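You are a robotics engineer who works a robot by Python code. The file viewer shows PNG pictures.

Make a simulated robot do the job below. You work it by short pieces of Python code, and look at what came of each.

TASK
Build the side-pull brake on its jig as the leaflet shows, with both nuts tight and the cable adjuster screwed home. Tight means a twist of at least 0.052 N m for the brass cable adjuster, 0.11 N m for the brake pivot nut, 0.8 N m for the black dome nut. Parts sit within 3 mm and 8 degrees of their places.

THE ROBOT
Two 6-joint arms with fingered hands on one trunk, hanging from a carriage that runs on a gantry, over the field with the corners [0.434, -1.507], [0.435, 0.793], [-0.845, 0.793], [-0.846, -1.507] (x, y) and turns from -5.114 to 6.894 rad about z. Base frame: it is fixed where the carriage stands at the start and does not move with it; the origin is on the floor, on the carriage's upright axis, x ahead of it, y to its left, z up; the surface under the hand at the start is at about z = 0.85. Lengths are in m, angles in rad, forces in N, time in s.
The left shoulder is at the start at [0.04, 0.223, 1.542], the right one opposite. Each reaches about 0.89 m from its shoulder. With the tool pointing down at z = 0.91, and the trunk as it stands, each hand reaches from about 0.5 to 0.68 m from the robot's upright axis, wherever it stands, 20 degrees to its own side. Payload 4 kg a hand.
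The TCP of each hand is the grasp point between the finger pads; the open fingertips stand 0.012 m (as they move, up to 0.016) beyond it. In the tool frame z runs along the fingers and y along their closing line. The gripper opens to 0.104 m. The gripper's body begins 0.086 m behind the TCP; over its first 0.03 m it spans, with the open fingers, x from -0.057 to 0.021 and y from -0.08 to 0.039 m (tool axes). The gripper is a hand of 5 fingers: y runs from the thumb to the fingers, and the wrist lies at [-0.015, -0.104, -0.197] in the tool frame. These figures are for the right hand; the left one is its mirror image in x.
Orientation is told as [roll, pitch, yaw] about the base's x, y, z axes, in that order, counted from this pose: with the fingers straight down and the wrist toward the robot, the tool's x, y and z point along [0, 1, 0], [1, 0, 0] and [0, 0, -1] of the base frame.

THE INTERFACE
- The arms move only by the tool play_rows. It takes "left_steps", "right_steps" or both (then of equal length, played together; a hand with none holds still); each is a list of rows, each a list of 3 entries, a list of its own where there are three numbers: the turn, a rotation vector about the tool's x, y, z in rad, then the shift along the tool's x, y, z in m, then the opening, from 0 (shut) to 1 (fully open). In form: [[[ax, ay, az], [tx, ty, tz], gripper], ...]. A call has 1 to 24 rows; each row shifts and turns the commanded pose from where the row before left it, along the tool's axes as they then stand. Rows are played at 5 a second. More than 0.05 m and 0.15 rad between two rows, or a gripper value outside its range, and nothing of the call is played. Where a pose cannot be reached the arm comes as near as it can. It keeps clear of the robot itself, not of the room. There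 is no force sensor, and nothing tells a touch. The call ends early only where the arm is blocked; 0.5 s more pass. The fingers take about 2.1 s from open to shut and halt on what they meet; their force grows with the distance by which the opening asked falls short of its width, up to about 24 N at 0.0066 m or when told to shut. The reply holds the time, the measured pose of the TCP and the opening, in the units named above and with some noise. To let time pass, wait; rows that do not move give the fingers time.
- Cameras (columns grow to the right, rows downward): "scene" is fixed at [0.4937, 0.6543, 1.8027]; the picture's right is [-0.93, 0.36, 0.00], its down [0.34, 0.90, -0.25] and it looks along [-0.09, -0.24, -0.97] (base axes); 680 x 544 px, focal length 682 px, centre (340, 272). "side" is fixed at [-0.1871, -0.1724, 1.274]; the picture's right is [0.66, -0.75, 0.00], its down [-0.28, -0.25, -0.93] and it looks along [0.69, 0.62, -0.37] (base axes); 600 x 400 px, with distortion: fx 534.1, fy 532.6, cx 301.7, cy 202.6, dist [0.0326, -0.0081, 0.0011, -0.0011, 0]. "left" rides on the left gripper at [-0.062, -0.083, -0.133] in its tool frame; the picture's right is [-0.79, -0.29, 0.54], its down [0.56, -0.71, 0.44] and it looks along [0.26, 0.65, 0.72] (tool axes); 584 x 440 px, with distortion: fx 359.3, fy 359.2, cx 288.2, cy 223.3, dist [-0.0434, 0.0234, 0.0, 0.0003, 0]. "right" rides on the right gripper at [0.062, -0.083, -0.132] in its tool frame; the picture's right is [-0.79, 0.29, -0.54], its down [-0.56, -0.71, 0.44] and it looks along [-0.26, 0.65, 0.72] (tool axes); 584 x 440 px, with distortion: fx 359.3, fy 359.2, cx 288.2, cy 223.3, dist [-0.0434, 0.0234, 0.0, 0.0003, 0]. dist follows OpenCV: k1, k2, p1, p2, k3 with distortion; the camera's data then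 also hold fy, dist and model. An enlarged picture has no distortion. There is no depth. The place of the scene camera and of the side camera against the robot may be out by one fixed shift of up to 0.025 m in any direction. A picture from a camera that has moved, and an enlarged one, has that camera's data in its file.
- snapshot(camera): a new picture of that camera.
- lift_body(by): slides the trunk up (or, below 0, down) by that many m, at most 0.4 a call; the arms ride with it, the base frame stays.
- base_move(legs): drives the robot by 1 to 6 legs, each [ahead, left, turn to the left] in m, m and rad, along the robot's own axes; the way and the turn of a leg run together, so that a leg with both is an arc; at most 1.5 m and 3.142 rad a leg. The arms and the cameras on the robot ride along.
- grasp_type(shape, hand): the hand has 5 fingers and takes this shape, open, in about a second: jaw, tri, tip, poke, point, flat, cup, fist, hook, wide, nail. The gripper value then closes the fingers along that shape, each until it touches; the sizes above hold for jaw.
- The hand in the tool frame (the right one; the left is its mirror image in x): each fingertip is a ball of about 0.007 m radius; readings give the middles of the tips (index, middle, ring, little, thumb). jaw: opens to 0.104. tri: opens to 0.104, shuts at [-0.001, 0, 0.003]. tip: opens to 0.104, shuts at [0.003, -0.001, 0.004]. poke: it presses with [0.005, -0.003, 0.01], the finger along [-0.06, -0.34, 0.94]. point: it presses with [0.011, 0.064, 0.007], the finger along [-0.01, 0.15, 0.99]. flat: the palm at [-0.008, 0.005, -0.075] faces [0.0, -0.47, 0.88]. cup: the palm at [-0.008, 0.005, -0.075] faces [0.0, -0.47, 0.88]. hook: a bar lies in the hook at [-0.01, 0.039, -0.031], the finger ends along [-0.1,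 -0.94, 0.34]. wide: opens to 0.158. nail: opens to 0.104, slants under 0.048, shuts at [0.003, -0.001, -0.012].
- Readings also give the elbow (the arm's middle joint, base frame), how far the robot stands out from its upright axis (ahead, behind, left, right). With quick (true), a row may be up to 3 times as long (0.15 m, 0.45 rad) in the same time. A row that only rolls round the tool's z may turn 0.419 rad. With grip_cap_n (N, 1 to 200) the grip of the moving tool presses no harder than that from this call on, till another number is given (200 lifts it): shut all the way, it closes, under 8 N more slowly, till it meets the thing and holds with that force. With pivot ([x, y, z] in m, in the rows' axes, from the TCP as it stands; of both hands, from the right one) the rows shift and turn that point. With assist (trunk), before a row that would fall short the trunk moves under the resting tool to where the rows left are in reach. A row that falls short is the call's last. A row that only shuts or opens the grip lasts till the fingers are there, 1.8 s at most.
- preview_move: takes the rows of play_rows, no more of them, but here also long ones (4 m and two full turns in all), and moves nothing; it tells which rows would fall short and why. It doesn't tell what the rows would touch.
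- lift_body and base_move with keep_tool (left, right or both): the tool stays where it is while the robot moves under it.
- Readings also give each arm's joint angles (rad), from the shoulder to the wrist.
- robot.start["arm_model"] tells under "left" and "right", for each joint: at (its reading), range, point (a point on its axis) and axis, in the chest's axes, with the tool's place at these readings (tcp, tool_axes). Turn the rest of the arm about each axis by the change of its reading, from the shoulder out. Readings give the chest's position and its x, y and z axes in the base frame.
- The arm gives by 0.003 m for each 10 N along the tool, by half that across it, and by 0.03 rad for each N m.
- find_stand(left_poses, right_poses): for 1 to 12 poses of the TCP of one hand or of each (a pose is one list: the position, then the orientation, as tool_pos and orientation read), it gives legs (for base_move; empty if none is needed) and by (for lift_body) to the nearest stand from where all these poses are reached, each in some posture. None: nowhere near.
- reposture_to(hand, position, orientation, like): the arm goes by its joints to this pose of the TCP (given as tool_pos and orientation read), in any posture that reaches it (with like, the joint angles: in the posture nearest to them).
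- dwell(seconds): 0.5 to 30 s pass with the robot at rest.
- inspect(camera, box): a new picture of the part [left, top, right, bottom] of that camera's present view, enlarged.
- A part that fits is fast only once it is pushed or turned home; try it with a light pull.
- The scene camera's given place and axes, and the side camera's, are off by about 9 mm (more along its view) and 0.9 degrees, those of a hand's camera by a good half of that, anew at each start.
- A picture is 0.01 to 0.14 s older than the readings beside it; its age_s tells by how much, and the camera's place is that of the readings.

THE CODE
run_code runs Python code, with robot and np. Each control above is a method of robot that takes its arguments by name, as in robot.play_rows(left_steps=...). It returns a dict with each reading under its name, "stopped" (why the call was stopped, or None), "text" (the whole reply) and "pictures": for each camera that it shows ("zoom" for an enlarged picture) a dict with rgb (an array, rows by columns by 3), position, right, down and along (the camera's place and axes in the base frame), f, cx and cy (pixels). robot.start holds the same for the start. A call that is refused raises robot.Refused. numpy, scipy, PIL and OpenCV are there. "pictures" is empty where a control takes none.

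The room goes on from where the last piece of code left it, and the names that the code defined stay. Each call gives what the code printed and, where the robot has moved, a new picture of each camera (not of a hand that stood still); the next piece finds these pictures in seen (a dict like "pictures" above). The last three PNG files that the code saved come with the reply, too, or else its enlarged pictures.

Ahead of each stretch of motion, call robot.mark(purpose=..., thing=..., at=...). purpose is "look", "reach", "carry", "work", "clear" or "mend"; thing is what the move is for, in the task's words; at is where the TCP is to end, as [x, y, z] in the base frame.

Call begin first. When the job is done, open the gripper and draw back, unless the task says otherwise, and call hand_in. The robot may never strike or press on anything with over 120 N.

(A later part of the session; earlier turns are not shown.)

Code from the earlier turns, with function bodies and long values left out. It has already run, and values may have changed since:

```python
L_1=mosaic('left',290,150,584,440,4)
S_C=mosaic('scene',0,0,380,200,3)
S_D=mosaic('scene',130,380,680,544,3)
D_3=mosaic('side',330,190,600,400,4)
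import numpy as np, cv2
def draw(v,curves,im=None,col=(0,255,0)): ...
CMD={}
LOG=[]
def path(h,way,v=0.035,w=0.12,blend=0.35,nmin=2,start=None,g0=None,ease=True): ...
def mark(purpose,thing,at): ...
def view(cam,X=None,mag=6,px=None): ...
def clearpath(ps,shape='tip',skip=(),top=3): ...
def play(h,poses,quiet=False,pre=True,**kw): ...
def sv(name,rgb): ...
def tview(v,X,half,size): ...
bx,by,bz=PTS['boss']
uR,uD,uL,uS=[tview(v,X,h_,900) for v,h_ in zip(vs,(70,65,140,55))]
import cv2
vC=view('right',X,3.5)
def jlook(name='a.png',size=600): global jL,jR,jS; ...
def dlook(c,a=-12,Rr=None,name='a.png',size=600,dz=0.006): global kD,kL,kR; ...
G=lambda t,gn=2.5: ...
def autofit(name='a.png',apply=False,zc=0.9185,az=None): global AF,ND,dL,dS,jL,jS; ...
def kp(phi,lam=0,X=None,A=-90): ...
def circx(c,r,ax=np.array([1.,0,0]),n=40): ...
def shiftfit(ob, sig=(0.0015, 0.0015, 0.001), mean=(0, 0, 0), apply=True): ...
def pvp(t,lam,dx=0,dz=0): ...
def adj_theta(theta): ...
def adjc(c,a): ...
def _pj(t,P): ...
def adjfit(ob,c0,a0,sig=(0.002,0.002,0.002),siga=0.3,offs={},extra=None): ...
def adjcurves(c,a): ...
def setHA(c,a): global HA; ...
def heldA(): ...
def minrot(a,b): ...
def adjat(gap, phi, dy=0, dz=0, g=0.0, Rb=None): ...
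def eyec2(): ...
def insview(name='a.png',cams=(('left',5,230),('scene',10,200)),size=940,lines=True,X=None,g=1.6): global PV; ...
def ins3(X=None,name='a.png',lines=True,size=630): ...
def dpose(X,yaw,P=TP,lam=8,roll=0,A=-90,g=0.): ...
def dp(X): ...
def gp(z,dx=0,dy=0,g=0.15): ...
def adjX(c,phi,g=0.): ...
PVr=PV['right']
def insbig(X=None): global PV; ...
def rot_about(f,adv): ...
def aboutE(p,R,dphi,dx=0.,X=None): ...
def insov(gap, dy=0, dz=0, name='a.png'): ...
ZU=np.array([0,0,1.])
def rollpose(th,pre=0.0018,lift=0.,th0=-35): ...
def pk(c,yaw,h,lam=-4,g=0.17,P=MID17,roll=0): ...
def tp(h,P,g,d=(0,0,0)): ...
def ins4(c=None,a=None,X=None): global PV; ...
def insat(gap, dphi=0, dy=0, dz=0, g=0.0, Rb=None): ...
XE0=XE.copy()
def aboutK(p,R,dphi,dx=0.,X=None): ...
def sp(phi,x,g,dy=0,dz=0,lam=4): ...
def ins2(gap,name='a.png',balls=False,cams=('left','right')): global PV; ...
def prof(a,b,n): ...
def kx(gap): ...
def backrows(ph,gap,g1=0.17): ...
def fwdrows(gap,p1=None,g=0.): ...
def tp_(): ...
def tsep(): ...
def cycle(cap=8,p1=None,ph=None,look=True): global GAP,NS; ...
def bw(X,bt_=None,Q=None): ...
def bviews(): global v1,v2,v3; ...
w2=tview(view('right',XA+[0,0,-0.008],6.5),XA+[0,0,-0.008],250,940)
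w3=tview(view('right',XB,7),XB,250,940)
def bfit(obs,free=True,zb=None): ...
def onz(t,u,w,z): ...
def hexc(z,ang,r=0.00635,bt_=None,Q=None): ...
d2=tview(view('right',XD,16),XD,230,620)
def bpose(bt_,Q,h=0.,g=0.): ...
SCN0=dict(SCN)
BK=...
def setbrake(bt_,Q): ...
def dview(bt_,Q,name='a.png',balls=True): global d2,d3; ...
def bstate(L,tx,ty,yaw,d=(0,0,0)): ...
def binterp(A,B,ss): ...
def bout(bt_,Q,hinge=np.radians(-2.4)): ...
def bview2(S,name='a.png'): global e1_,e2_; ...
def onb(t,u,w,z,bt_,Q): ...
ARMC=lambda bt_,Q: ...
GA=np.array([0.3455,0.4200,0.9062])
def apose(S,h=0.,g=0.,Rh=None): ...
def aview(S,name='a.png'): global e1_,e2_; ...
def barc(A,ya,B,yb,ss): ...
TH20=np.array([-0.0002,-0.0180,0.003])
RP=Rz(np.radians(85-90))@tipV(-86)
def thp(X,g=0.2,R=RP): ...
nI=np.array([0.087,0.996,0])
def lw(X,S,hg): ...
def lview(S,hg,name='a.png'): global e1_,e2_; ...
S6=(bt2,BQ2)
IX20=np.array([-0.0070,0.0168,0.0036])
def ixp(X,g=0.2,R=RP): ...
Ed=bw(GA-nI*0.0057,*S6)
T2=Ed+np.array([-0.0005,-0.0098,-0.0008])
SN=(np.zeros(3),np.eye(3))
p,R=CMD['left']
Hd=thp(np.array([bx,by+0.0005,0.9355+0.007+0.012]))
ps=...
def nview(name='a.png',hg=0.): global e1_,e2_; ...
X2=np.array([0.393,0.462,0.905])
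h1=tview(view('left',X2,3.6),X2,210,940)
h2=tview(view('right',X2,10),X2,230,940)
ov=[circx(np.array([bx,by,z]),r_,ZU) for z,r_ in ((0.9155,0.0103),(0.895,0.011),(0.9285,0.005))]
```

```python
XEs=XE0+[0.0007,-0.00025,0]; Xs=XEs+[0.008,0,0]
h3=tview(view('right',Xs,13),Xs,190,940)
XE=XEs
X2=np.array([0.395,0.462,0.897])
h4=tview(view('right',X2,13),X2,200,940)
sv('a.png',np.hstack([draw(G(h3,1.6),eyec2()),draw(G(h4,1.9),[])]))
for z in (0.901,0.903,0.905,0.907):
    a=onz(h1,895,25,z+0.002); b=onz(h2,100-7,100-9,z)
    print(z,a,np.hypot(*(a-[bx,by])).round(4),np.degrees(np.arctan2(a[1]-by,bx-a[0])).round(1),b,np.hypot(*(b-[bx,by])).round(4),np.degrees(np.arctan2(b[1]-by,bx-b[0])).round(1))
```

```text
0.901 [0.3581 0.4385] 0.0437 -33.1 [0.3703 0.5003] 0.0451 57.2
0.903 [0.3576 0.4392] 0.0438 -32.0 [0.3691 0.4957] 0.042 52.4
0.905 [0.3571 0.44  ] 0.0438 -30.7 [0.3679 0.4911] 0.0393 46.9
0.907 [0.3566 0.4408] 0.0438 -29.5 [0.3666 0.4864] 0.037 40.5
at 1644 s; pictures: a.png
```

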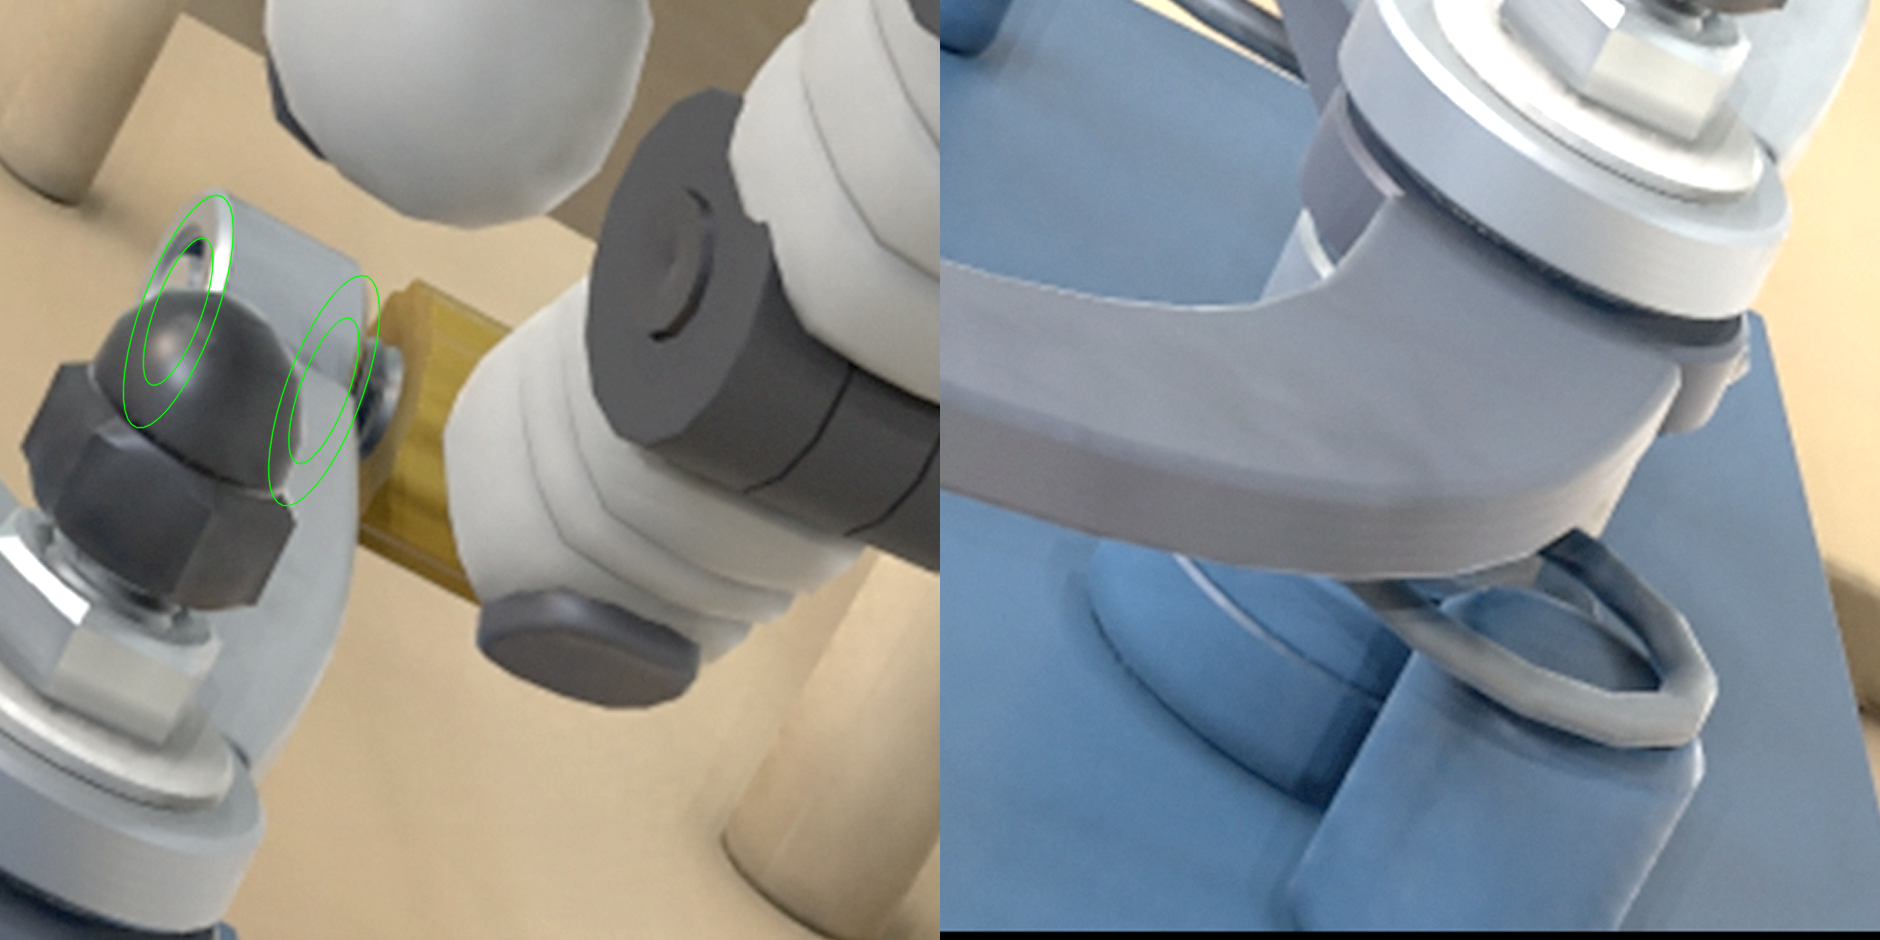

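```python
import inspect as _ins
bviews()
Xs=XE+[0.008,0,0]
tR=tview(view('right',Xs,13),Xs,190,940)
Xb=np.array([bx,by,0.905])
tR2=tview(view('right',Xb,8),Xb,220,940)
sv('c.png',np.hstack([draw(G(tR,1.6),eyec2()),draw(G(tR2,1.6),[])]))
print(CMD['left'][0],LOG[-1]['left_tool_pos'] if 'left_tool_pos' in LOG[-1] else LOG[-1].keys()); tp_(); print(TH20,IX20)
```

```text
[0.3998 0.4456 0.9575] [0.4013, 0.4443, 0.9578]
[[-7.2, 17.4, 3.8], [0.5, -17.5, 2.6]]
[-0.0002 -0.018   0.003 ] [-0.007   0.0168  0.0036]
at 1644 s; pictures: a.png, b.png, c.png
```

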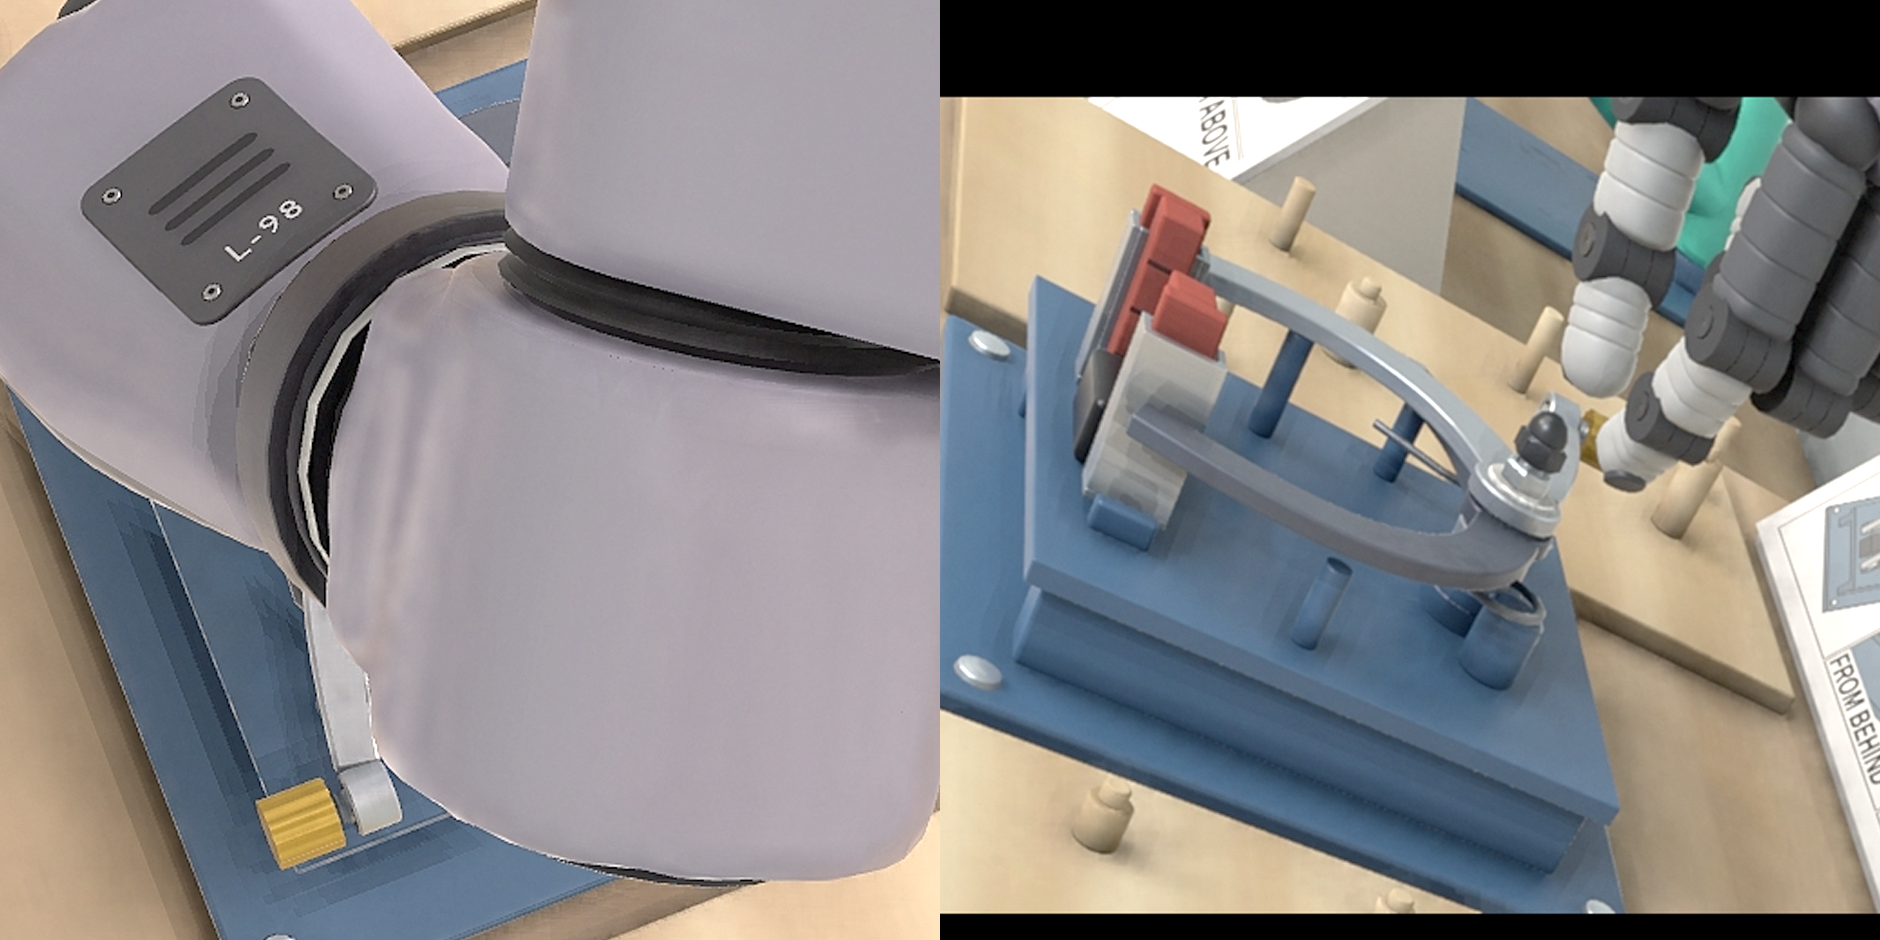

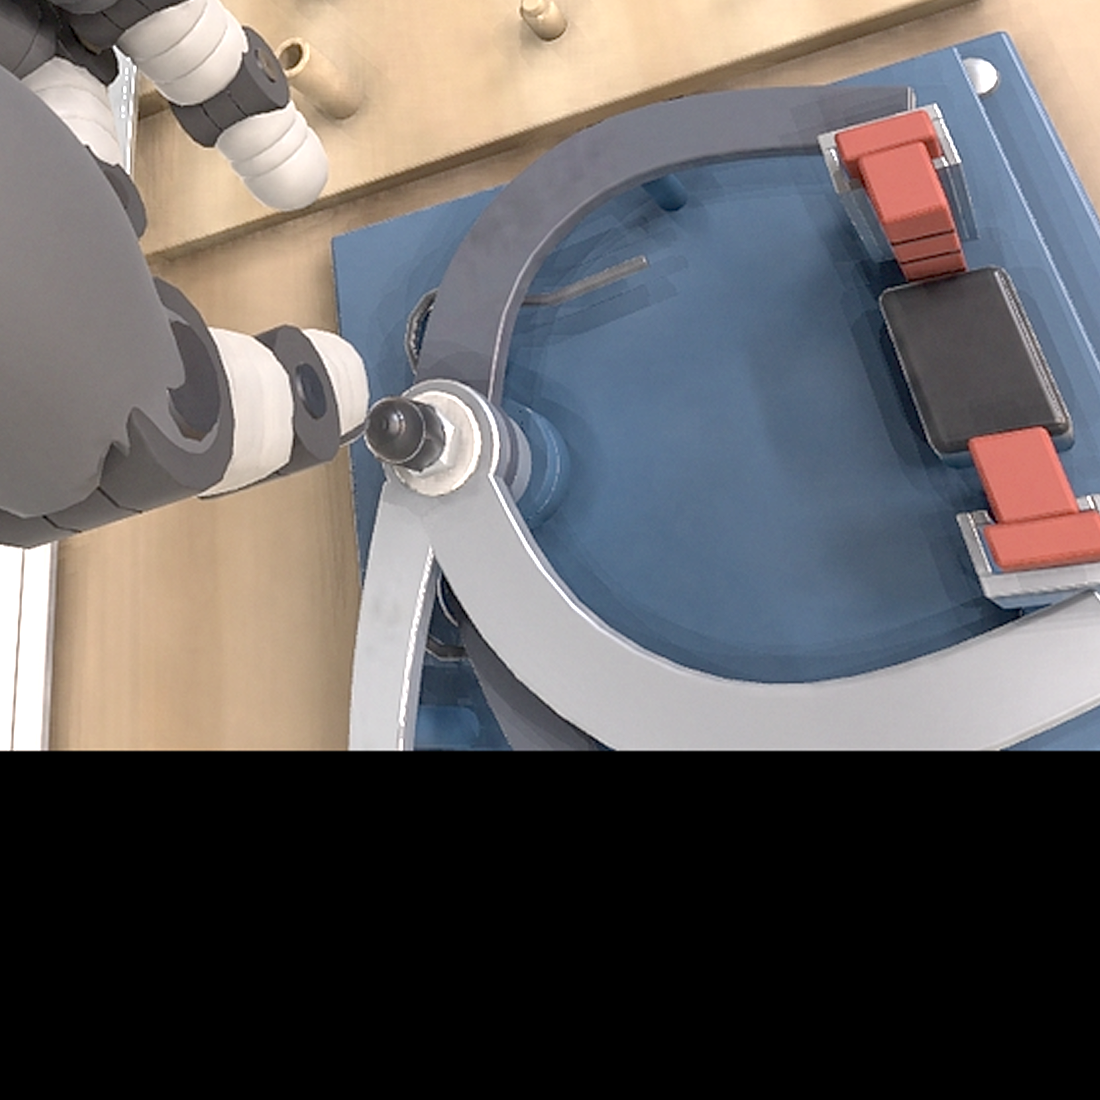

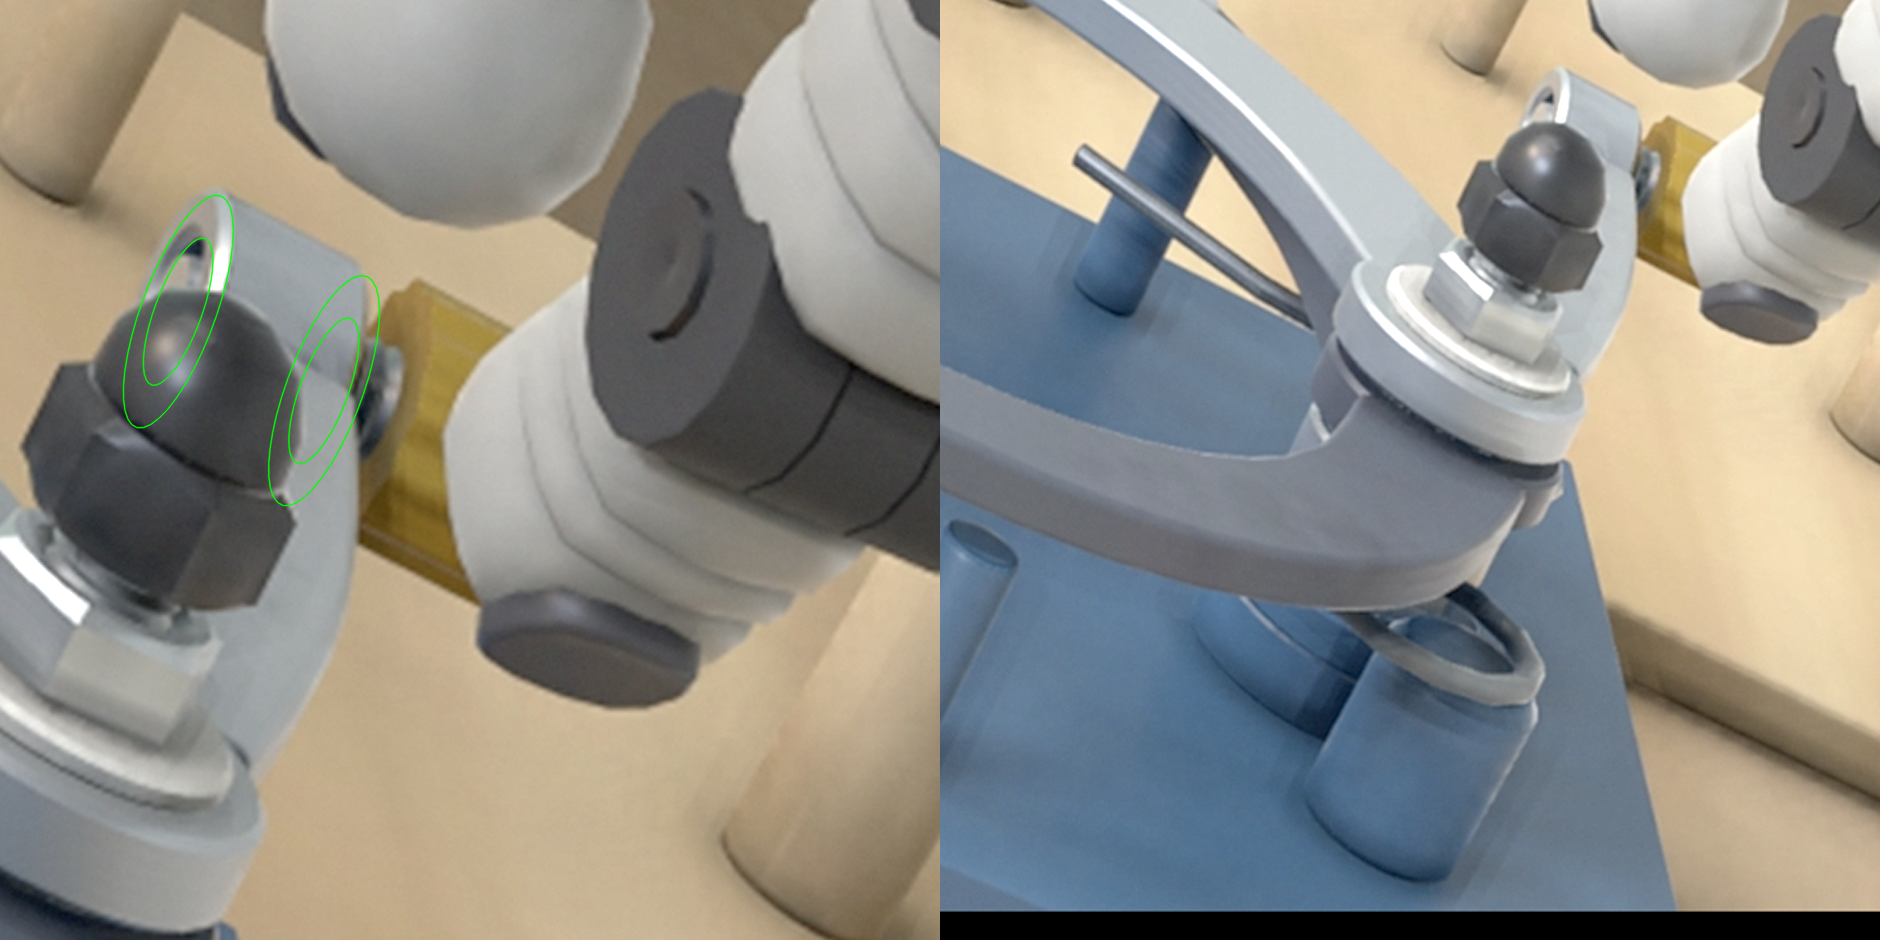

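```python
import os,glob,time
print(os.getcwd())
for f in sorted(glob.glob('*.png'),key=os.path.getmtime): print(f,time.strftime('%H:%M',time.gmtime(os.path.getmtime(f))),end='; ')
print()
def walk(n,o,d=0):
    if isinstance(o,dict):
        if 'rgb' in o: yield n,o
        elif d<2:
            for k,v in list(o.items())[:60]: yield from walk(f'{n}[{k!r}]',v,d+1)
    elif isinstance(o,(list,tuple)) and d<2 and len(o)<60:
        for i,v in enumerate(o): yield from walk(f'{n}[{i}]',v,d+1)
rp=np.array(tR['position'])
for n,o in list(globals().items()):
    if n.startswith('_'): continue
    for nm,v in walk(n,o):
        if 'position' in v and np.linalg.norm(np.array(v['position'])-rp)<0.02: print(nm,v['rgb'].shape,round(float(v['f'])),end='; ')
print()
print({k:v for k,v in SCN0.items() if k not in BK})
```

```text
/workdir/runs/start0
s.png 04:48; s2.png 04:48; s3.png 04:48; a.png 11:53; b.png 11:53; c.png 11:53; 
seen['right'] (440, 584, 3) 359; v2 (940, 940, 3) 2191; tR (940, 940, 3) 11183; obs[0][0] (940, 940, 3) 2734; obs[1][0] (940, 940, 3) 2734; obs[2][0] (940, 940, 3) 2734; obs[3][0] (940, 940, 3) 2734; obs[4][0] (940, 940, 3) 2734; obs[5][0] (940, 940, 3) 2734; d2 (940, 940, 3) 7825; PV['right'] (940, 940, 3) 11183; PVr (800, 800, 3) 8729; w2 (940, 940, 3) 4229; w3 (940, 940, 3) 4581; e2_ (940, 940, 3) 2492; h2 (940, 940, 3) 7136; h3 (940, 940, 3) 11183; h4 (940, 940, 3) 10623; tR2 (940, 940, 3) 5970; 
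{'table': ('box', [0.272, -1.0, 0.82], [0.72, 0.722, 0.851]), 'trayA': ('box', [0.29, np.float64(0.2175731139101858), 0.85], [0.525, 0.3828, 0.859]), 'trayB': ('box', [0.29, 0.557, 0.85], [0.525, 0.708, 0.859]), 'base': ('box', [0.2897, 0.394, 0.85], [0.4445, 0.548, 0.8565]), 'deck': ('box', [0.3007, 0.4065, 0.878], [0.4287, 0.529, 0.884]), 'railR': ('box', [0.305, 0.4123, 0.85], [0.4247, 0.4223, 0.879]), 'railL': ('box', [np.float64(0.3047464435564934), np.float64(0.5147521387906265), np.float64(0.8512958704792601)], [np.float64(0.4247464435564934), np.float64(0.5247521387906264), np.float64(0.8789958704792601)]), 'boss': ('cyl', np.float64(0.39474644355649335), np.float64(0.4627521387906265), 0.011, np.float64(0.8949958704792601)), 'bigR': ('cyl', np.float64(0.39874644355649336), np.float64(0.44125213879062647), 0.007, np.float64(0.90249587047926)), 'bigL': ('cyl', np.float64(0.39874644355649336), np.float64(0.4842521387906265), 0.007, np.float64(0.90249587047926)), 'block': ('box', [np.float64(0.3077464435564934), np.float64(0.4502521387906265), np.float64(0.8839958704792601)], [np.float64(0.32574644355649335), np.float64(0.4752521387906265), np.float64(0.8999958704792601)]), 'wall': ('box', [0.735, -1, 0], [1, 1, 3]), 'post1': ('cyl', np.float64(0.3549424438440621), np.float64(0.420005868699711), 0.0027, np.float64(0.9039524753687882)), 'post2': ('cyl', np.float64(0.349807256512163), np.float64(0.5055664731317787), 0.0027, np.float64(0.9107358447075705)), 'post3': ('cyl', np.float64(0.38069132024953367), np.float64(0.5144997341885978), 0.0027, np.float64(0.9039770732267255)), 'post4': ('cyl', np.float64(0.41157659506325406), np.float64(0.5024186435173192), 0.0027, np.float64(0.9104622978620143)), 'tubeS': ('cyl', np.float64(0.4344574559339275), np.float64(0.3181682131138209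), 0.0048, np.float64(0.8714945628152303)), 'tubeT': ('cyl', np.float64(0.4345890733950903), np.float64(0.3580090767195907), 0.0052, np.float64(0.8863806728449775)), 'pegS': ('cyl', np.float64(0.4374718839677251), np.float64(0.2632277623571602), 0.008, np.float64(0.874560327039634)), 'pegD': ('cyl', np.float64(0.3880018400150008), np.float64(0.6274688969111638), 0.0055, np.float64(0.8827949162341305)), 'pegD2': ('cyl', np.float64(0.37402286921613914), np.float64(0.6794585740568695), 0.003, np.float64(0.8794167174160185)), 'peg0': ('cyl', np.float64(0.32102661364677343), np.float64(0.3591945846805263), 0.0042, np.float64(0.8716182870508363)), 'peg1': ('cyl', np.float64(0.37667589466227425), np.float64(0.35812456505625107), 0.0042, np.float64(0.8716182870508363)), 'peg2': ('cyl', np.float64(0.3762966595057735), np.float64(0.3128114512859823), 0.0042, np.float64(0.8716182870508363)), 'peg3': ('cyl', np.float64(0.32077979013863134), np.float64(0.3040623861852677), 0.0042, np.float64(0.8716182870508363)), 'peg4': ('cyl', np.float64(0.3206839077785353), np.float64(0.24874318532989942), 0.0042, np.float64(0.8716182870508363)), 'leaflet': ('obox', array([0.611 , 0.463 , 0.9825]), array([[ 0.4975,  0.    , -0.8674],
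       [ 0.    ,  1.    ,  0.    ],
       [ 0.8674,  0.    ,  0.4975]]), [np.float64(0.15274897708331797), 0.213, 0.003]), 'leaflet2': ('obox', array([0.379, 0.97 , 0.855]), array([[ 0.4969,  0.    , -0.8678],
       [ 0.    ,  1.    ,  0.    ],
       [ 0.8678,  0.    ,  0.4969]]), [np.float64(0.15095032295427527), 0.215, 0.003]), 'rivA': ('cyl', 0.436, 0.402, 0.0042, 0.8588), 'rivF': ('cyl', 0.297, 0.401, 0.0036, 0.8582), 'trayW': ('box', [np.float64(0.300627770730576), 0.0, 0.85], [0.56, np.float64(0.18686031494582458), 0.859]), 'wheel': ('cyl', np.float64(0.3703751246876046), np.float64(0.11315662925870541), 0.049, 0.882), 'restA': ('box', [0.481, 0.266, 0.85], [0.51, 0.274, 0.8705]), 'restB': ('box', [0.481, 0.333, 0.85], [0.51, 0.341, 0.8705]), 'wrench': ('cap', array([0.4912, 0.2573, 0.872 ]), array([0.5004, 0.3787, 0.872 ]), 0.002), 'ring': ('cyl', 0.5034, 0.3787, 0.009, 0.875), 'wrench2': ('cap', array([0.4972, 0.2573, 0.872 ]), array([0.5064, 0.3787, 0.872 ]), 0.002)}
at 1644 s; pictures: none, as the robot has not moved
```

```python
def rs(im,s=620): return cv2.resize(np.asarray(im),(s,s),interpolation=cv2.INTER_AREA)
ims=[rs(draw(G(t,1.6),[])) for t in (w2,w3,h2,h4,d2,PVr)]
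sv('a.png',np.vstack([np.hstack(ims[:3]),np.hstack(ims[3:])]))
# stored pictures of other cameras with a close view
out=[]
for n,o in list(globals().items()):
    if n.startswith('_'): continue
    for nm,v in walk(n,o):
        if 'position' in v and np.linalg.norm(np.array(v['position'])-rp)>=0.02: out.append((nm,v['rgb'].shape[:2],round(float(v['f'])),np.round(v['position'],2).tolist()))
print(len(out)); print('; '.join(f'{a} {b[0]} f{c} {d}' for a,b,c,d in out)[:6000])
```

```text
261
seen['scene'] 544 f682 [0.49, 0.65, 1.8]; seen['left'] 440 f359 [0.32, 0.51, 1.09]; seen['side'] 400 f534 [-0.19, -0.17, 1.27]; S_jig 990 f4090 [0.49, 0.65, 1.8]; S_A 1140 f4090 [0.49, 0.65, 1.8]; S_B 1050 f4090 [0.49, 0.65, 1.8]; D_1 750 f3205 [-0.19, -0.17, 1.27]; D_2 810 f3205 [-0.19, -0.17, 1.27]; L_1 1160 f1437 [0.26, 0.33, 1.24]; S_C 600 f2045 [0.49, 0.65, 1.8]; S_D 492 f2045 [0.49, 0.65, 1.8]; D_3 840 f2136 [-0.19, -0.17, 1.27]; st['pictures']['scene'] 544 f682 [0.49, 0.65, 1.8]; st['pictures']['right'] 440 f359 [0.54, 0.14, 1.11]; st['pictures']['left'] 440 f359 [0.26, 0.33, 1.24]; st['pictures']['side'] 400 f534 [-0.19, -0.17, 1.27]; lz 443 f2118 [0.26, 0.33, 1.24]; rD 600 f5652 [-0.19, -0.17, 1.27]; SC 544 f682 [0.49, 0.65, 1.8]; SD 400 f534 [-0.19, -0.17, 1.27]; pic 440 f359 [0.35, 0.3, 1.09]; V[0] 443 f2117 [0.35, -0.22, 1.08]; V[1] 443 f1247 [0.33, 0.32, 0.95]; V[2] 544 f4102 [0.49, 0.65, 1.8]; vs[0] 900 f9439 [0.49, 0.65, 1.8]; vs[1] 900 f1828 [0.36, 0.57, 1.06]; vl 443 f2100 [0.2, 0.41, 1.06]; vs2 396 f3150 [-0.19, -0.17, 1.27]; vv[0] 443 f2134 [0.41, 0.42, 1.02]; vv[1] 396 f3193 [-0.19, -0.17, 1.27]; vv[2] 443 f2119 [0.35, -0.22, 1.08]; t 940 f3728 [0.35, 0.44, 1.04]; VB[0] 440 f3147 [-0.19, -0.17, 1.27]; VB[1] 440 f2131 [0.35, -0.22, 1.08]; VB[2] 440 f1243 [0.36, 0.28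, 1.02]; va 396 f4216 [-0.19, -0.17, 1.27]; vb 443 f1426 [0.41, -0.06, 1.08]; vc 443 f779 [0.35, 0.34, 1.06]; vm 443 f564 [0.35, 0.34, 1.06]; v0 443 f2134 [0.41, 0.42, 1.02]; v1 940 f5157 [0.49, 0.65, 1.8]; v4 544 f4066 [0.49, 0.65, 1.8]; VV[0] 440 f4216 [-0.19, -0.17, 1.27]; VV[1] 440 f4075 [0.49, 0.65, 1.8]; VV[2] 440 f1396 [0.31, 0.33, 0.94]; TV[('B', 'scene')] 600 f8891 [0.49, 0.65, 1.8]; TV[('B', 'right')] 600 f2862 [0.37, -0.13, 1.08]; TV[('B', 'side')] 600 f6888 [-0.19, -0.17, 1.27]; TV[('F', 'scene')] 600 f8891 [0.49, 0.65, 1.8]; TV[('F', 'right')] 600 f2833 [0.37, -0.13, 1.08]; TV[('F', 'side')] 600 f6902 [-0.19, -0.17, 1.27]; V1[0] 443 f2117 [0.35, -0.22, 1.08]; V1[1] 443 f1244 [0.33, 0.29, 0.96]; V1[2] 544 f4075 [0.49, 0.65, 1.8]; VS[0] 396 f3147 [-0.19, -0.17, 1.27]; VS[1] 443 f2096 [0.34, -0.11, 1.08]; VS[2] 443 f1428 [0.3, 0.46, 1.03]; VF[0] 440 f2640 [-0.19, -0.17, 1.27]; VF[1] 440 f3402 [0.49, 0.65, 1.8]; VF[2] 440 f1070 [0.07, 0.29, 0.9]; vt 443 f1250 [0.07, 0.4, 0.9]; vt2 443 f2143 [0.07, 0.4, 0.9]; t1 600 f5728 [0.2, 0.41, 1.06]; VG[0] 440 f3197 [-0.19, -0.17, 1.27]; VG[1] 440 f4075 [0.49, 0.65, 1.8]; VG[2] 440 f2096 [0.34, -0.11, 1.08]; h1 940 f2857 [0.32, 0.51, 1.09]; o1[0] 900 f3326 [0.07, 0.4, 0.9]; o2[0] 600 f1951 [0.09, 0.42, 0.91]; cv[0][0] 470 f3096 [-0.19, -0.17, 1.27]; cv[1][0] 470 f4778 [0.49, 0.65, 1.8]; cv[2][0] 470 f757 [0.32, 0.48, 1.09]; cv[3][0] 470 f757 [0.32, 0.48, 1.09]; VD[0] 544 f3065 [0.49, 0.65, 1.8]; VD[1] 396 f3201 [-0.19, -0.17, 1.27]; TD[0] 900 f5746 [0.49, 0.65, 1.8]; TD[1] 900 f7581 [-0.19, -0.17, 1.27]; v3 1100 f1150 [0.32, 0.51, 1.09]; vL 443 f1748 [0.19, 0.41, 1.07]; vS 544 f8241 [0.49, 0.65, 1.8]; vD 396 f3147 [-0.19, -0.17, 1.27]; pS 544 f2727 [0.49, 0.65, 1.8]; vLf 443 f707 [0.28, 0.61, 1.07]; vR 443 f4164 [0.37, -0.13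, 1.08]; vD2 792 f6293 [-0.19, -0.17, 1.27]; vL2 886 f1413 [0.28, 0.61, 1.07]; vR2 886 f3489 [0.39, -0.03, 1.08]; vSc 544 f4066 [0.49, 0.65, 1.8]; vs1[0] 443 f2091 [0.34, -0.11, 1.08]; vs1[1] 396 f3147 [-0.19, -0.17, 1.27]; vs1[2] 544 f4066 [0.49, 0.65, 1.8]; tD 600 f14523 [-0.19, -0.17, 1.27]; tS 600 f24397 [0.49, 0.65, 1.8]; obs[6][0] 940 f1180 [0.28, 0.57, 1.05]; obs[7][0] 940 f1180 [0.28, 0.57, 1.05]; obs[8][0] 940 f1180 [0.28, 0.57, 1.05]; obs[9][0] 940 f1180 [0.28, 0.57, 1.05]; obs[10][0] 940 f1180 [0.28, 0.57, 1.05]; obs[11][0] 940 f1180 [0.28, 0.57, 1.05]; vSc2 544 f4066 [0.49, 0.65, 1.8]; tL 800 f3495 [0.19, 0.41, 1.07]; vS2 870 f6520 [0.49, 0.65, 1.8]; pD 396 f2635 [-0.19, -0.17, 1.27]; dR 600 f11586 [0.37, -0.13, 1.08]; VW['right'] 900 f2615 [0.18, -0.1, 1.14]; VW['left'] 900 f1101 [0.54, 0.46, 1.01]; vv_ 450 f2777 [0.3, 0.43, 1.05]; v_ 443 f2115 [0.37, -0.13, 1.08]; t3 600 f5712 [0.2, 0.4, 1.07]; t4 600 f7834 [0.37, -0.13, 1.08]; vT 443 f1744 [0.09, 0.47, 0.9]; vT2 443 f1050 [0.1, 0.47, 0.9]; ta 600 f9185 [0.37, -0.13, 1.08]; ta2 600 f14523 [-0.19, -0.17, 1.27]; tb 600 f9185 [0.37, -0.13, 1.08]; tb2 600 f14523 [-0.19, -0.17, 1.27]; tc 600 f9185 [0.37, -0.13, 1.08]; tc2 600 f14523 [-0.19, -0.17, 1.27]; vs_ 544 f4102 [0.49, 0.65, 1.8]; uD 700 f7101 [-0.19, -0.17, 1.27]; uR 700 f4067 [0.37, -0.13, 1.08]; dD 600 f20977 [-0.19, -0.17, 1.27]; vLw 443 f891 [0.48, 0.41, 1.06]; vSw 544 f3402 [0.49, 0.65, 1.8]; aR 600 f14082 [0.37, -0.13, 1.08]; aD 600 f22476 [-0.19, -0.17, 1.27]; vH 544 f4075 [0.49, 0.65, 1.8]; vHs 396 f3147 [-0.19, -0.17, 1.27]; aL 600 f4913 [0.3, 0.47, 1.07]; S_scene 544 f682 [0.49, 0.65, 1.8]; S_side 400 f534 [-0.19, -0.17, 1.27]; S_left 440 f359 [0.3, 0.47, 1.07]; S_right 440 f359 [0.37, -0.13, 1.08]; s2 400 f534 [-0.19, -0.17, 1.27]; bR 800 f16874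 [0.37, -0.13, 1.08]; bD 800 f27970 [-0.19, -0.17, 1.27]; bS 600 f3196 [0.54, 0.44, 1.05]; vh 443 f2129 [0.49, 0.37, 1.06]; jR 600 f6670 [0.37, -0.13, 1.08]; jD 600 f11974 [-0.19, -0.17, 1.27]; jL 600 f4194 [0.2, 0.4, 1.07]; d1 620 f14663 [0.49, 0.65, 1.8]; vA 544 f2727 [0.49, 0.65, 1.8]; vB 396 f2110 [-0.19, -0.17, 1.27]; vC 443 f1224 [0.37, -0.13, 1.08]; kR 600 f6670 [0.37, -0.13, 1.08]; kD 600 f12586 [-0.19, -0.17, 1.27]; kL 600 f3402 [0.39, 0.56, 1.05]; jS 600 f12869 [0.49, 0.65, 1.8]; A0 600 f8934 [0.37, -0.13, 1.08]; A1 600 f8934 [0.37, -0.13, 1.08]; A2 600 f8934 [0.37, -0.13, 1.08]; A3 600 f8934 [0.37, -0.13, 1.08]; A4 600 f8934 [0.37, -0.13, 1.08]; B1[0] 600 f4511 [0.3, 0.28, 1.06]; B1[1] 600 f20331 [0.49, 0.65, 1.8]; JL[0][0] 600 f4506 [0.21, 0.4, 1.07]; JL[0][1] 600 f20331 [0.49, 0.65, 1.8]; JL[1][0] 600 f4506 [0.2, 0.42, 1.07]; JL[1][1] 600 f20331 [0.49, 0.65, 1.8]; JL[2][0] 600 f4506 [0.2, 0.43, 1.07]; JL[2][1] 600 f20331 [0.49, 0.65, 1.8]; JL[3][0] 600 f4506 [0.2, 0.43, 1.07]; JL[3][1] 600 f20331 [0.49, 0.65, 1.8]; JL[4][0] 600 f4506 [0.2, 0.42, 1.07]; JL[4][1]
at 1644 s; pictures: a.png
```

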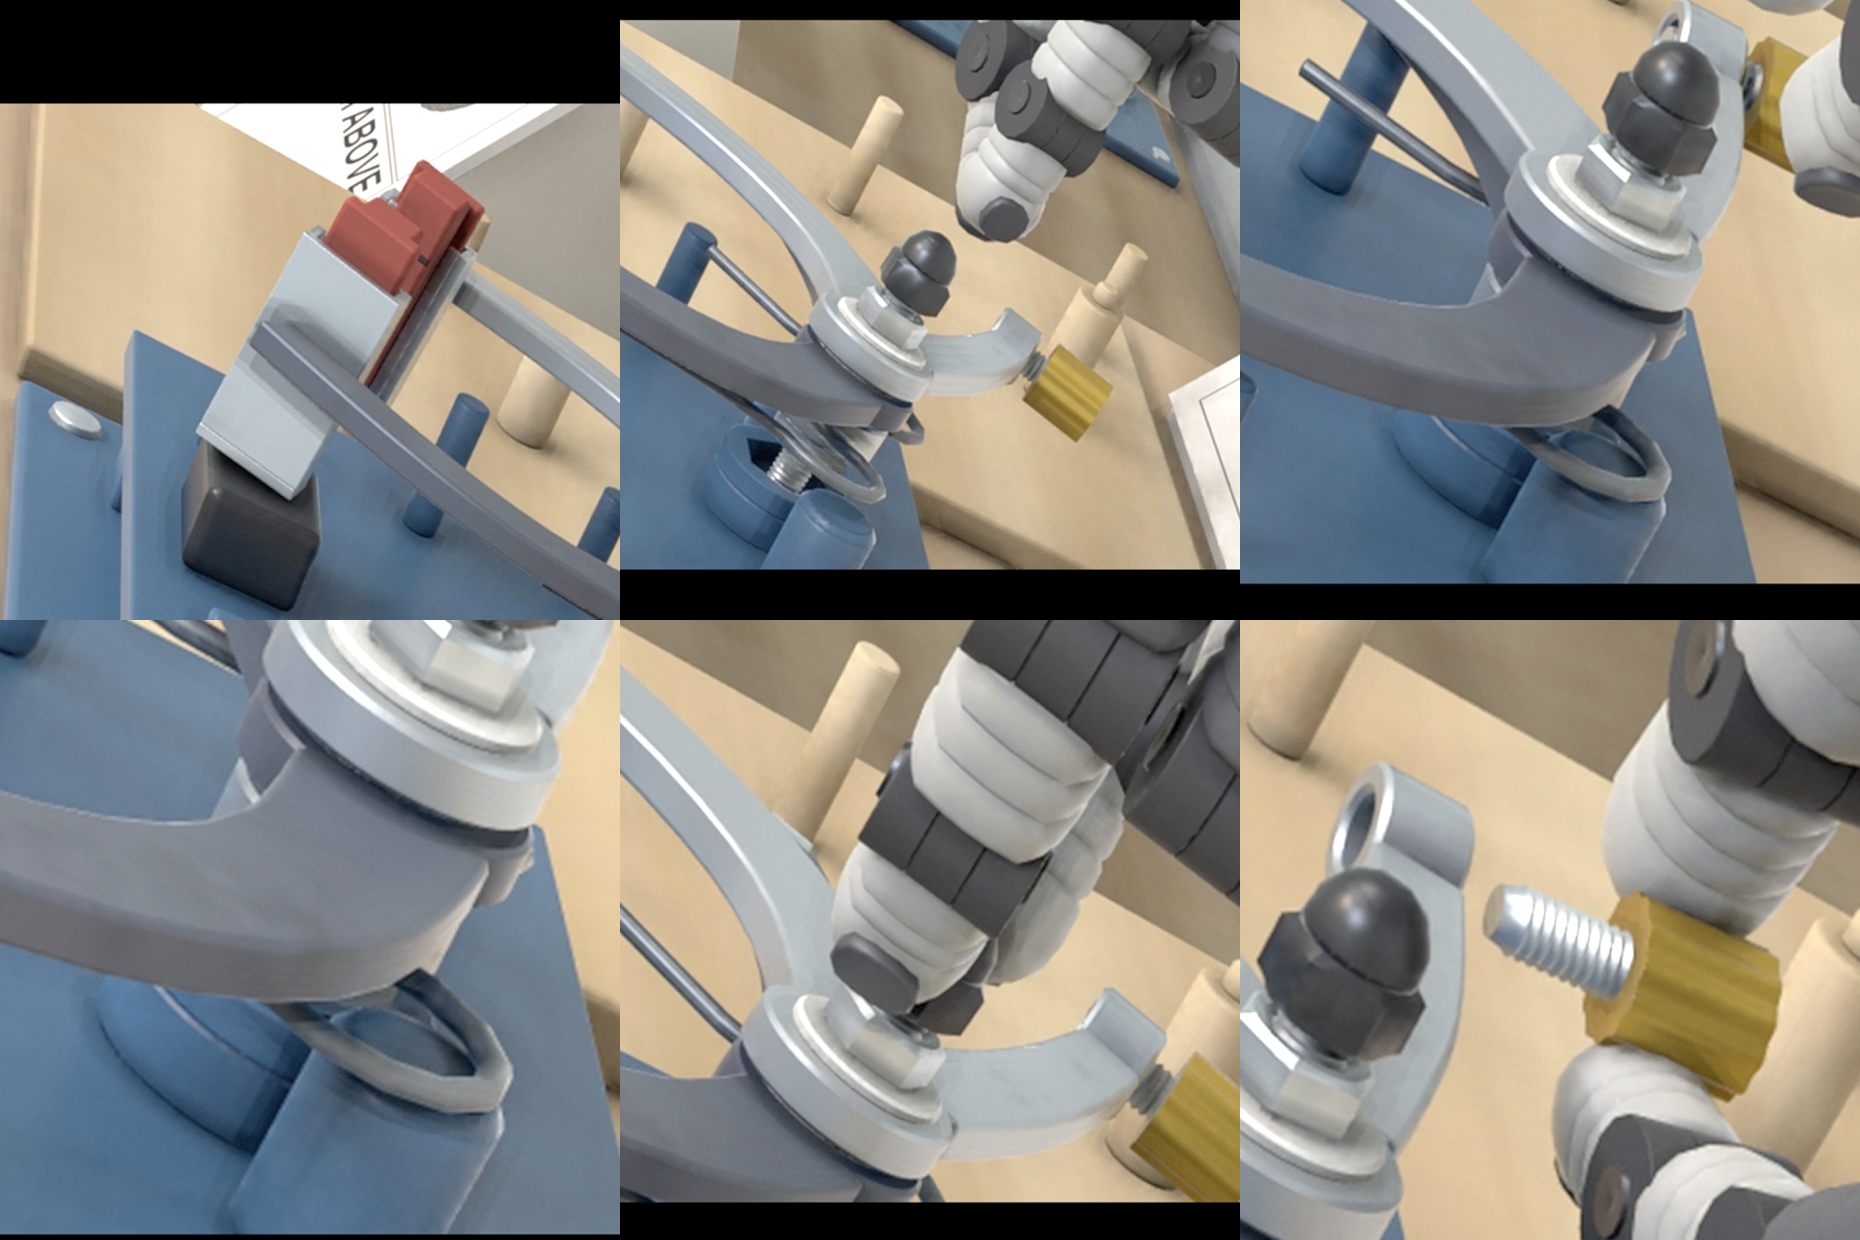

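```python
def rs2(im,w=620,h=620):
    im=np.asarray(im); s=min(w/im.shape[1],h/im.shape[0]); r_=cv2.resize(im,None,fx=s,fy=s,interpolation=cv2.INTER_CUBIC)[:h,:w]
    o_=np.zeros((h,w,3),np.uint8); o_[:r_.shape[0],:r_.shape[1]]=r_; return o_
ims=[rs2(draw(G(t,1.5),[])) for t in (jR,kR,vC,uR,kL,jL)]
sv('a.png',np.vstack([np.hstack(ims[:3]),np.hstack(ims[3:])]))
ims=[rs2(t['rgb'],940,700) for t in (S_C,S_D,D_3,L_1)]
sv('b.png',np.vstack([np.hstack(ims[:2]),np.hstack(ims[2:])]))
print('; '.join(f'{a} {b[0]} f{c} {d}' for a,b,c,d in out)[6000:12000])
```

```text
600 f20331 [0.49, 0.65, 1.8]; JL[5][0] 600 f4506 [0.21, 0.41, 1.07]; JL[5][1] 600 f20331 [0.49, 0.65, 1.8]; A5 600 f8934 [0.37, -0.13, 1.08]; A6 600 f8934 [0.37, -0.13, 1.08]; A7 600 f8934 [0.37, -0.13, 1.08]; A8 600 f8934 [0.37, -0.13, 1.08]; ts 900 f26157 [-0.19, -0.17, 1.27]; B2[0] 600 f4511 [0.29, 0.26, 1.06]; B2[1] 600 f20331 [0.49, 0.65, 1.8]; pR 443 f1400 [0.37, -0.13, 1.08]; vW 544 f2727 [0.49, 0.65, 1.8]; rS 600 f7290 [0.49, 0.65, 1.8]; rR 600 f3731 [0.37, -0.13, 1.08]; rL 600 f1599 [0.17, 0.36, 1.02]; vr 443 f1752 [0.37, -0.13, 1.08]; fr[0][0] 600 f4490 [0.29, 0.29, 1.06]; fr[0][1] 600 f20331 [0.49, 0.65, 1.8]; fr[1][0] 600 f4490 [0.28, 0.29, 1.06]; fr[1][1] 600 f20331 [0.49, 0.65, 1.8]; fr[2][0] 600 f4490 [0.27, 0.3, 1.06]; fr[2][1] 600 f20331 [0.49, 0.65, 1.8]; fr[3][0] 600 f4490 [0.26, 0.31, 1.06]; fr[3][1] 600 f20331 [0.49, 0.65, 1.8]; fr[4][0] 600 f4490 [0.26, 0.31, 1.06]; fr[4][1] 600 f20331 [0.49, 0.65, 1.8]; fr[5][0] 600 f4490 [0.25, 0.32, 1.06]; fr[5][1] 600 f20331 [0.49, 0.65, 1.8]; fr[6][0] 600 f4490 [0.25, 0.32, 1.06]; fr[6][1] 600 f20331 [0.49, 0.65, 1.8]; fr[7][0] 600 f4490 [0.24, 0.32, 1.06]; fr[7][1] 600 f20331 [0.49, 0.65, 1.8]; fr[8][0] 600 f4490 [0.24, 0.33, 1.06]; fr[8][1] 600 f20331 [0.49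, 0.65, 1.8]; fr[9][0] 600 f4490 [0.23, 0.33, 1.06]; fr[9][1] 600 f20331 [0.49, 0.65, 1.8]; fr[10][0] 600 f4490 [0.23, 0.34, 1.06]; fr[10][1] 600 f20331 [0.49, 0.65, 1.8]; fr[11][0] 600 f4490 [0.23, 0.35, 1.06]; fr[11][1] 600 f20331 [0.49, 0.65, 1.8]; fr[12][0] 600 f4490 [0.22, 0.35, 1.06]; fr[12][1] 600 f20331 [0.49, 0.65, 1.8]; fr[13][0] 600 f4490 [0.22, 0.36, 1.06]; fr[13][1] 600 f20331 [0.49, 0.65, 1.8]; fr[14][0] 600 f4490 [0.21, 0.37, 1.06]; fr[14][1] 600 f20331 [0.49, 0.65, 1.8]; fr[15][0] 600 f4490 [0.21, 0.38, 1.06]; fr[15][1] 600 f20331 [0.49, 0.65, 1.8]; fr[16][0] 600 f4490 [0.2, 0.39, 1.06]; fr[16][1] 600 f20331 [0.49, 0.65, 1.8]; fr[17][0] 600 f4490 [0.2, 0.4, 1.06]; fr[17][1] 600 f20331 [0.49, 0.65, 1.8]; fr[18][0] 600 f4490 [0.2, 0.41, 1.06]; fr[18][1] 600 f20331 [0.49, 0.65, 1.8]; fr[19][0] 600 f4490 [0.19, 0.42, 1.06]; fr[19][1] 600 f20331 [0.49, 0.65, 1.8]; fr[20][0] 600 f4490 [0.19, 0.44, 1.06]; fr[20][1] 600 f20331 [0.49, 0.65, 1.8]; fr[21][0] 600 f4490 [0.19, 0.45, 1.06]; fr[21][1] 600 f20331 [0.49, 0.65, 1.8]; fr[22][0] 600 f4490 [0.19, 0.47, 1.06]; fr[22][1] 600 f20331 [0.49, 0.65, 1.8]; fr[23][0] 600 f4490 [0.19, 0.49, 1.06]; fr[23][1] 600 f20331 [0.49, 0.65, 1.8]; fr[24][0] 600 f4490 [0.2, 0.51, 1.06]; fr[24][1] 600 f20331 [0.49, 0.65, 1.8]; fr[25][0] 600 f4490 [0.2, 0.52, 1.06]; fr[25][1] 600 f20331 [0.49, 0.65, 1.8]; fr[26][0] 600 f4490 [0.19, 0.51, 1.06]; fr[26][1] 600 f20331 [0.49, 0.65, 1.8]; fr[27][0] 600 f4490 [0.29, 0.28, 1.06]; fr[27][1] 600 f20331 [0.49, 0.65, 1.8]; REF['S'] 600 f12954 [0.49, 0.65, 1.8]; REF['L'] 600 f4486 [0.29, 0.28, 1.06]; REF['R'] 600 f6663 [0.37, -0.13, 1.08]; vl2 443 f2089 [0.19, 0.46, 1.06]; vr2 443 f2089 [0.37, -0.13, 1.08]; t2_ 600 f5698 [0.19, 0.46, 1.06]; vq 443 f3472 [0.33, 0.26, 1.07]; vq1 443 f2084 [0.37,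 -0.13, 1.08]; vl3 443 f2799 [0.2, 0.4, 1.07]; vl4 443 f1752 [0.24, 0.34, 1.07]; vr4 443 f1402 [0.37, -0.13, 1.08]; vs4 544 f2727 [0.49, 0.65, 1.8]; vl5 443 f1752 [0.26, 0.32, 1.07]; LF 396 f4784 [-0.19, -0.17, 1.27]; PV['left'] 940 f3728 [0.36, 0.63, 1.02]; PVa['side'] 940 f9908 [-0.19, -0.17, 1.27]; PVa['right'] 940 f7592 [0.34, -0.28, 1.14]; PVa['scene'] 940 f18846 [0.49, 0.65, 1.8]; PVa['left'] 940 f4189 [0.26, 0.48, 1.12]; s1 544 f682 [0.49, 0.65, 1.8]; w1 940 f8594 [0.49, 0.65, 1.8]; w4 940 f1519 [0.35, 0.64, 1.04]; d3 940 f2626 [0.37, 0.56, 1.08]; e1_ 940 f1038 [0.32, 0.51, 1.09]
at 1644 s; pictures: a.png, b.png
```

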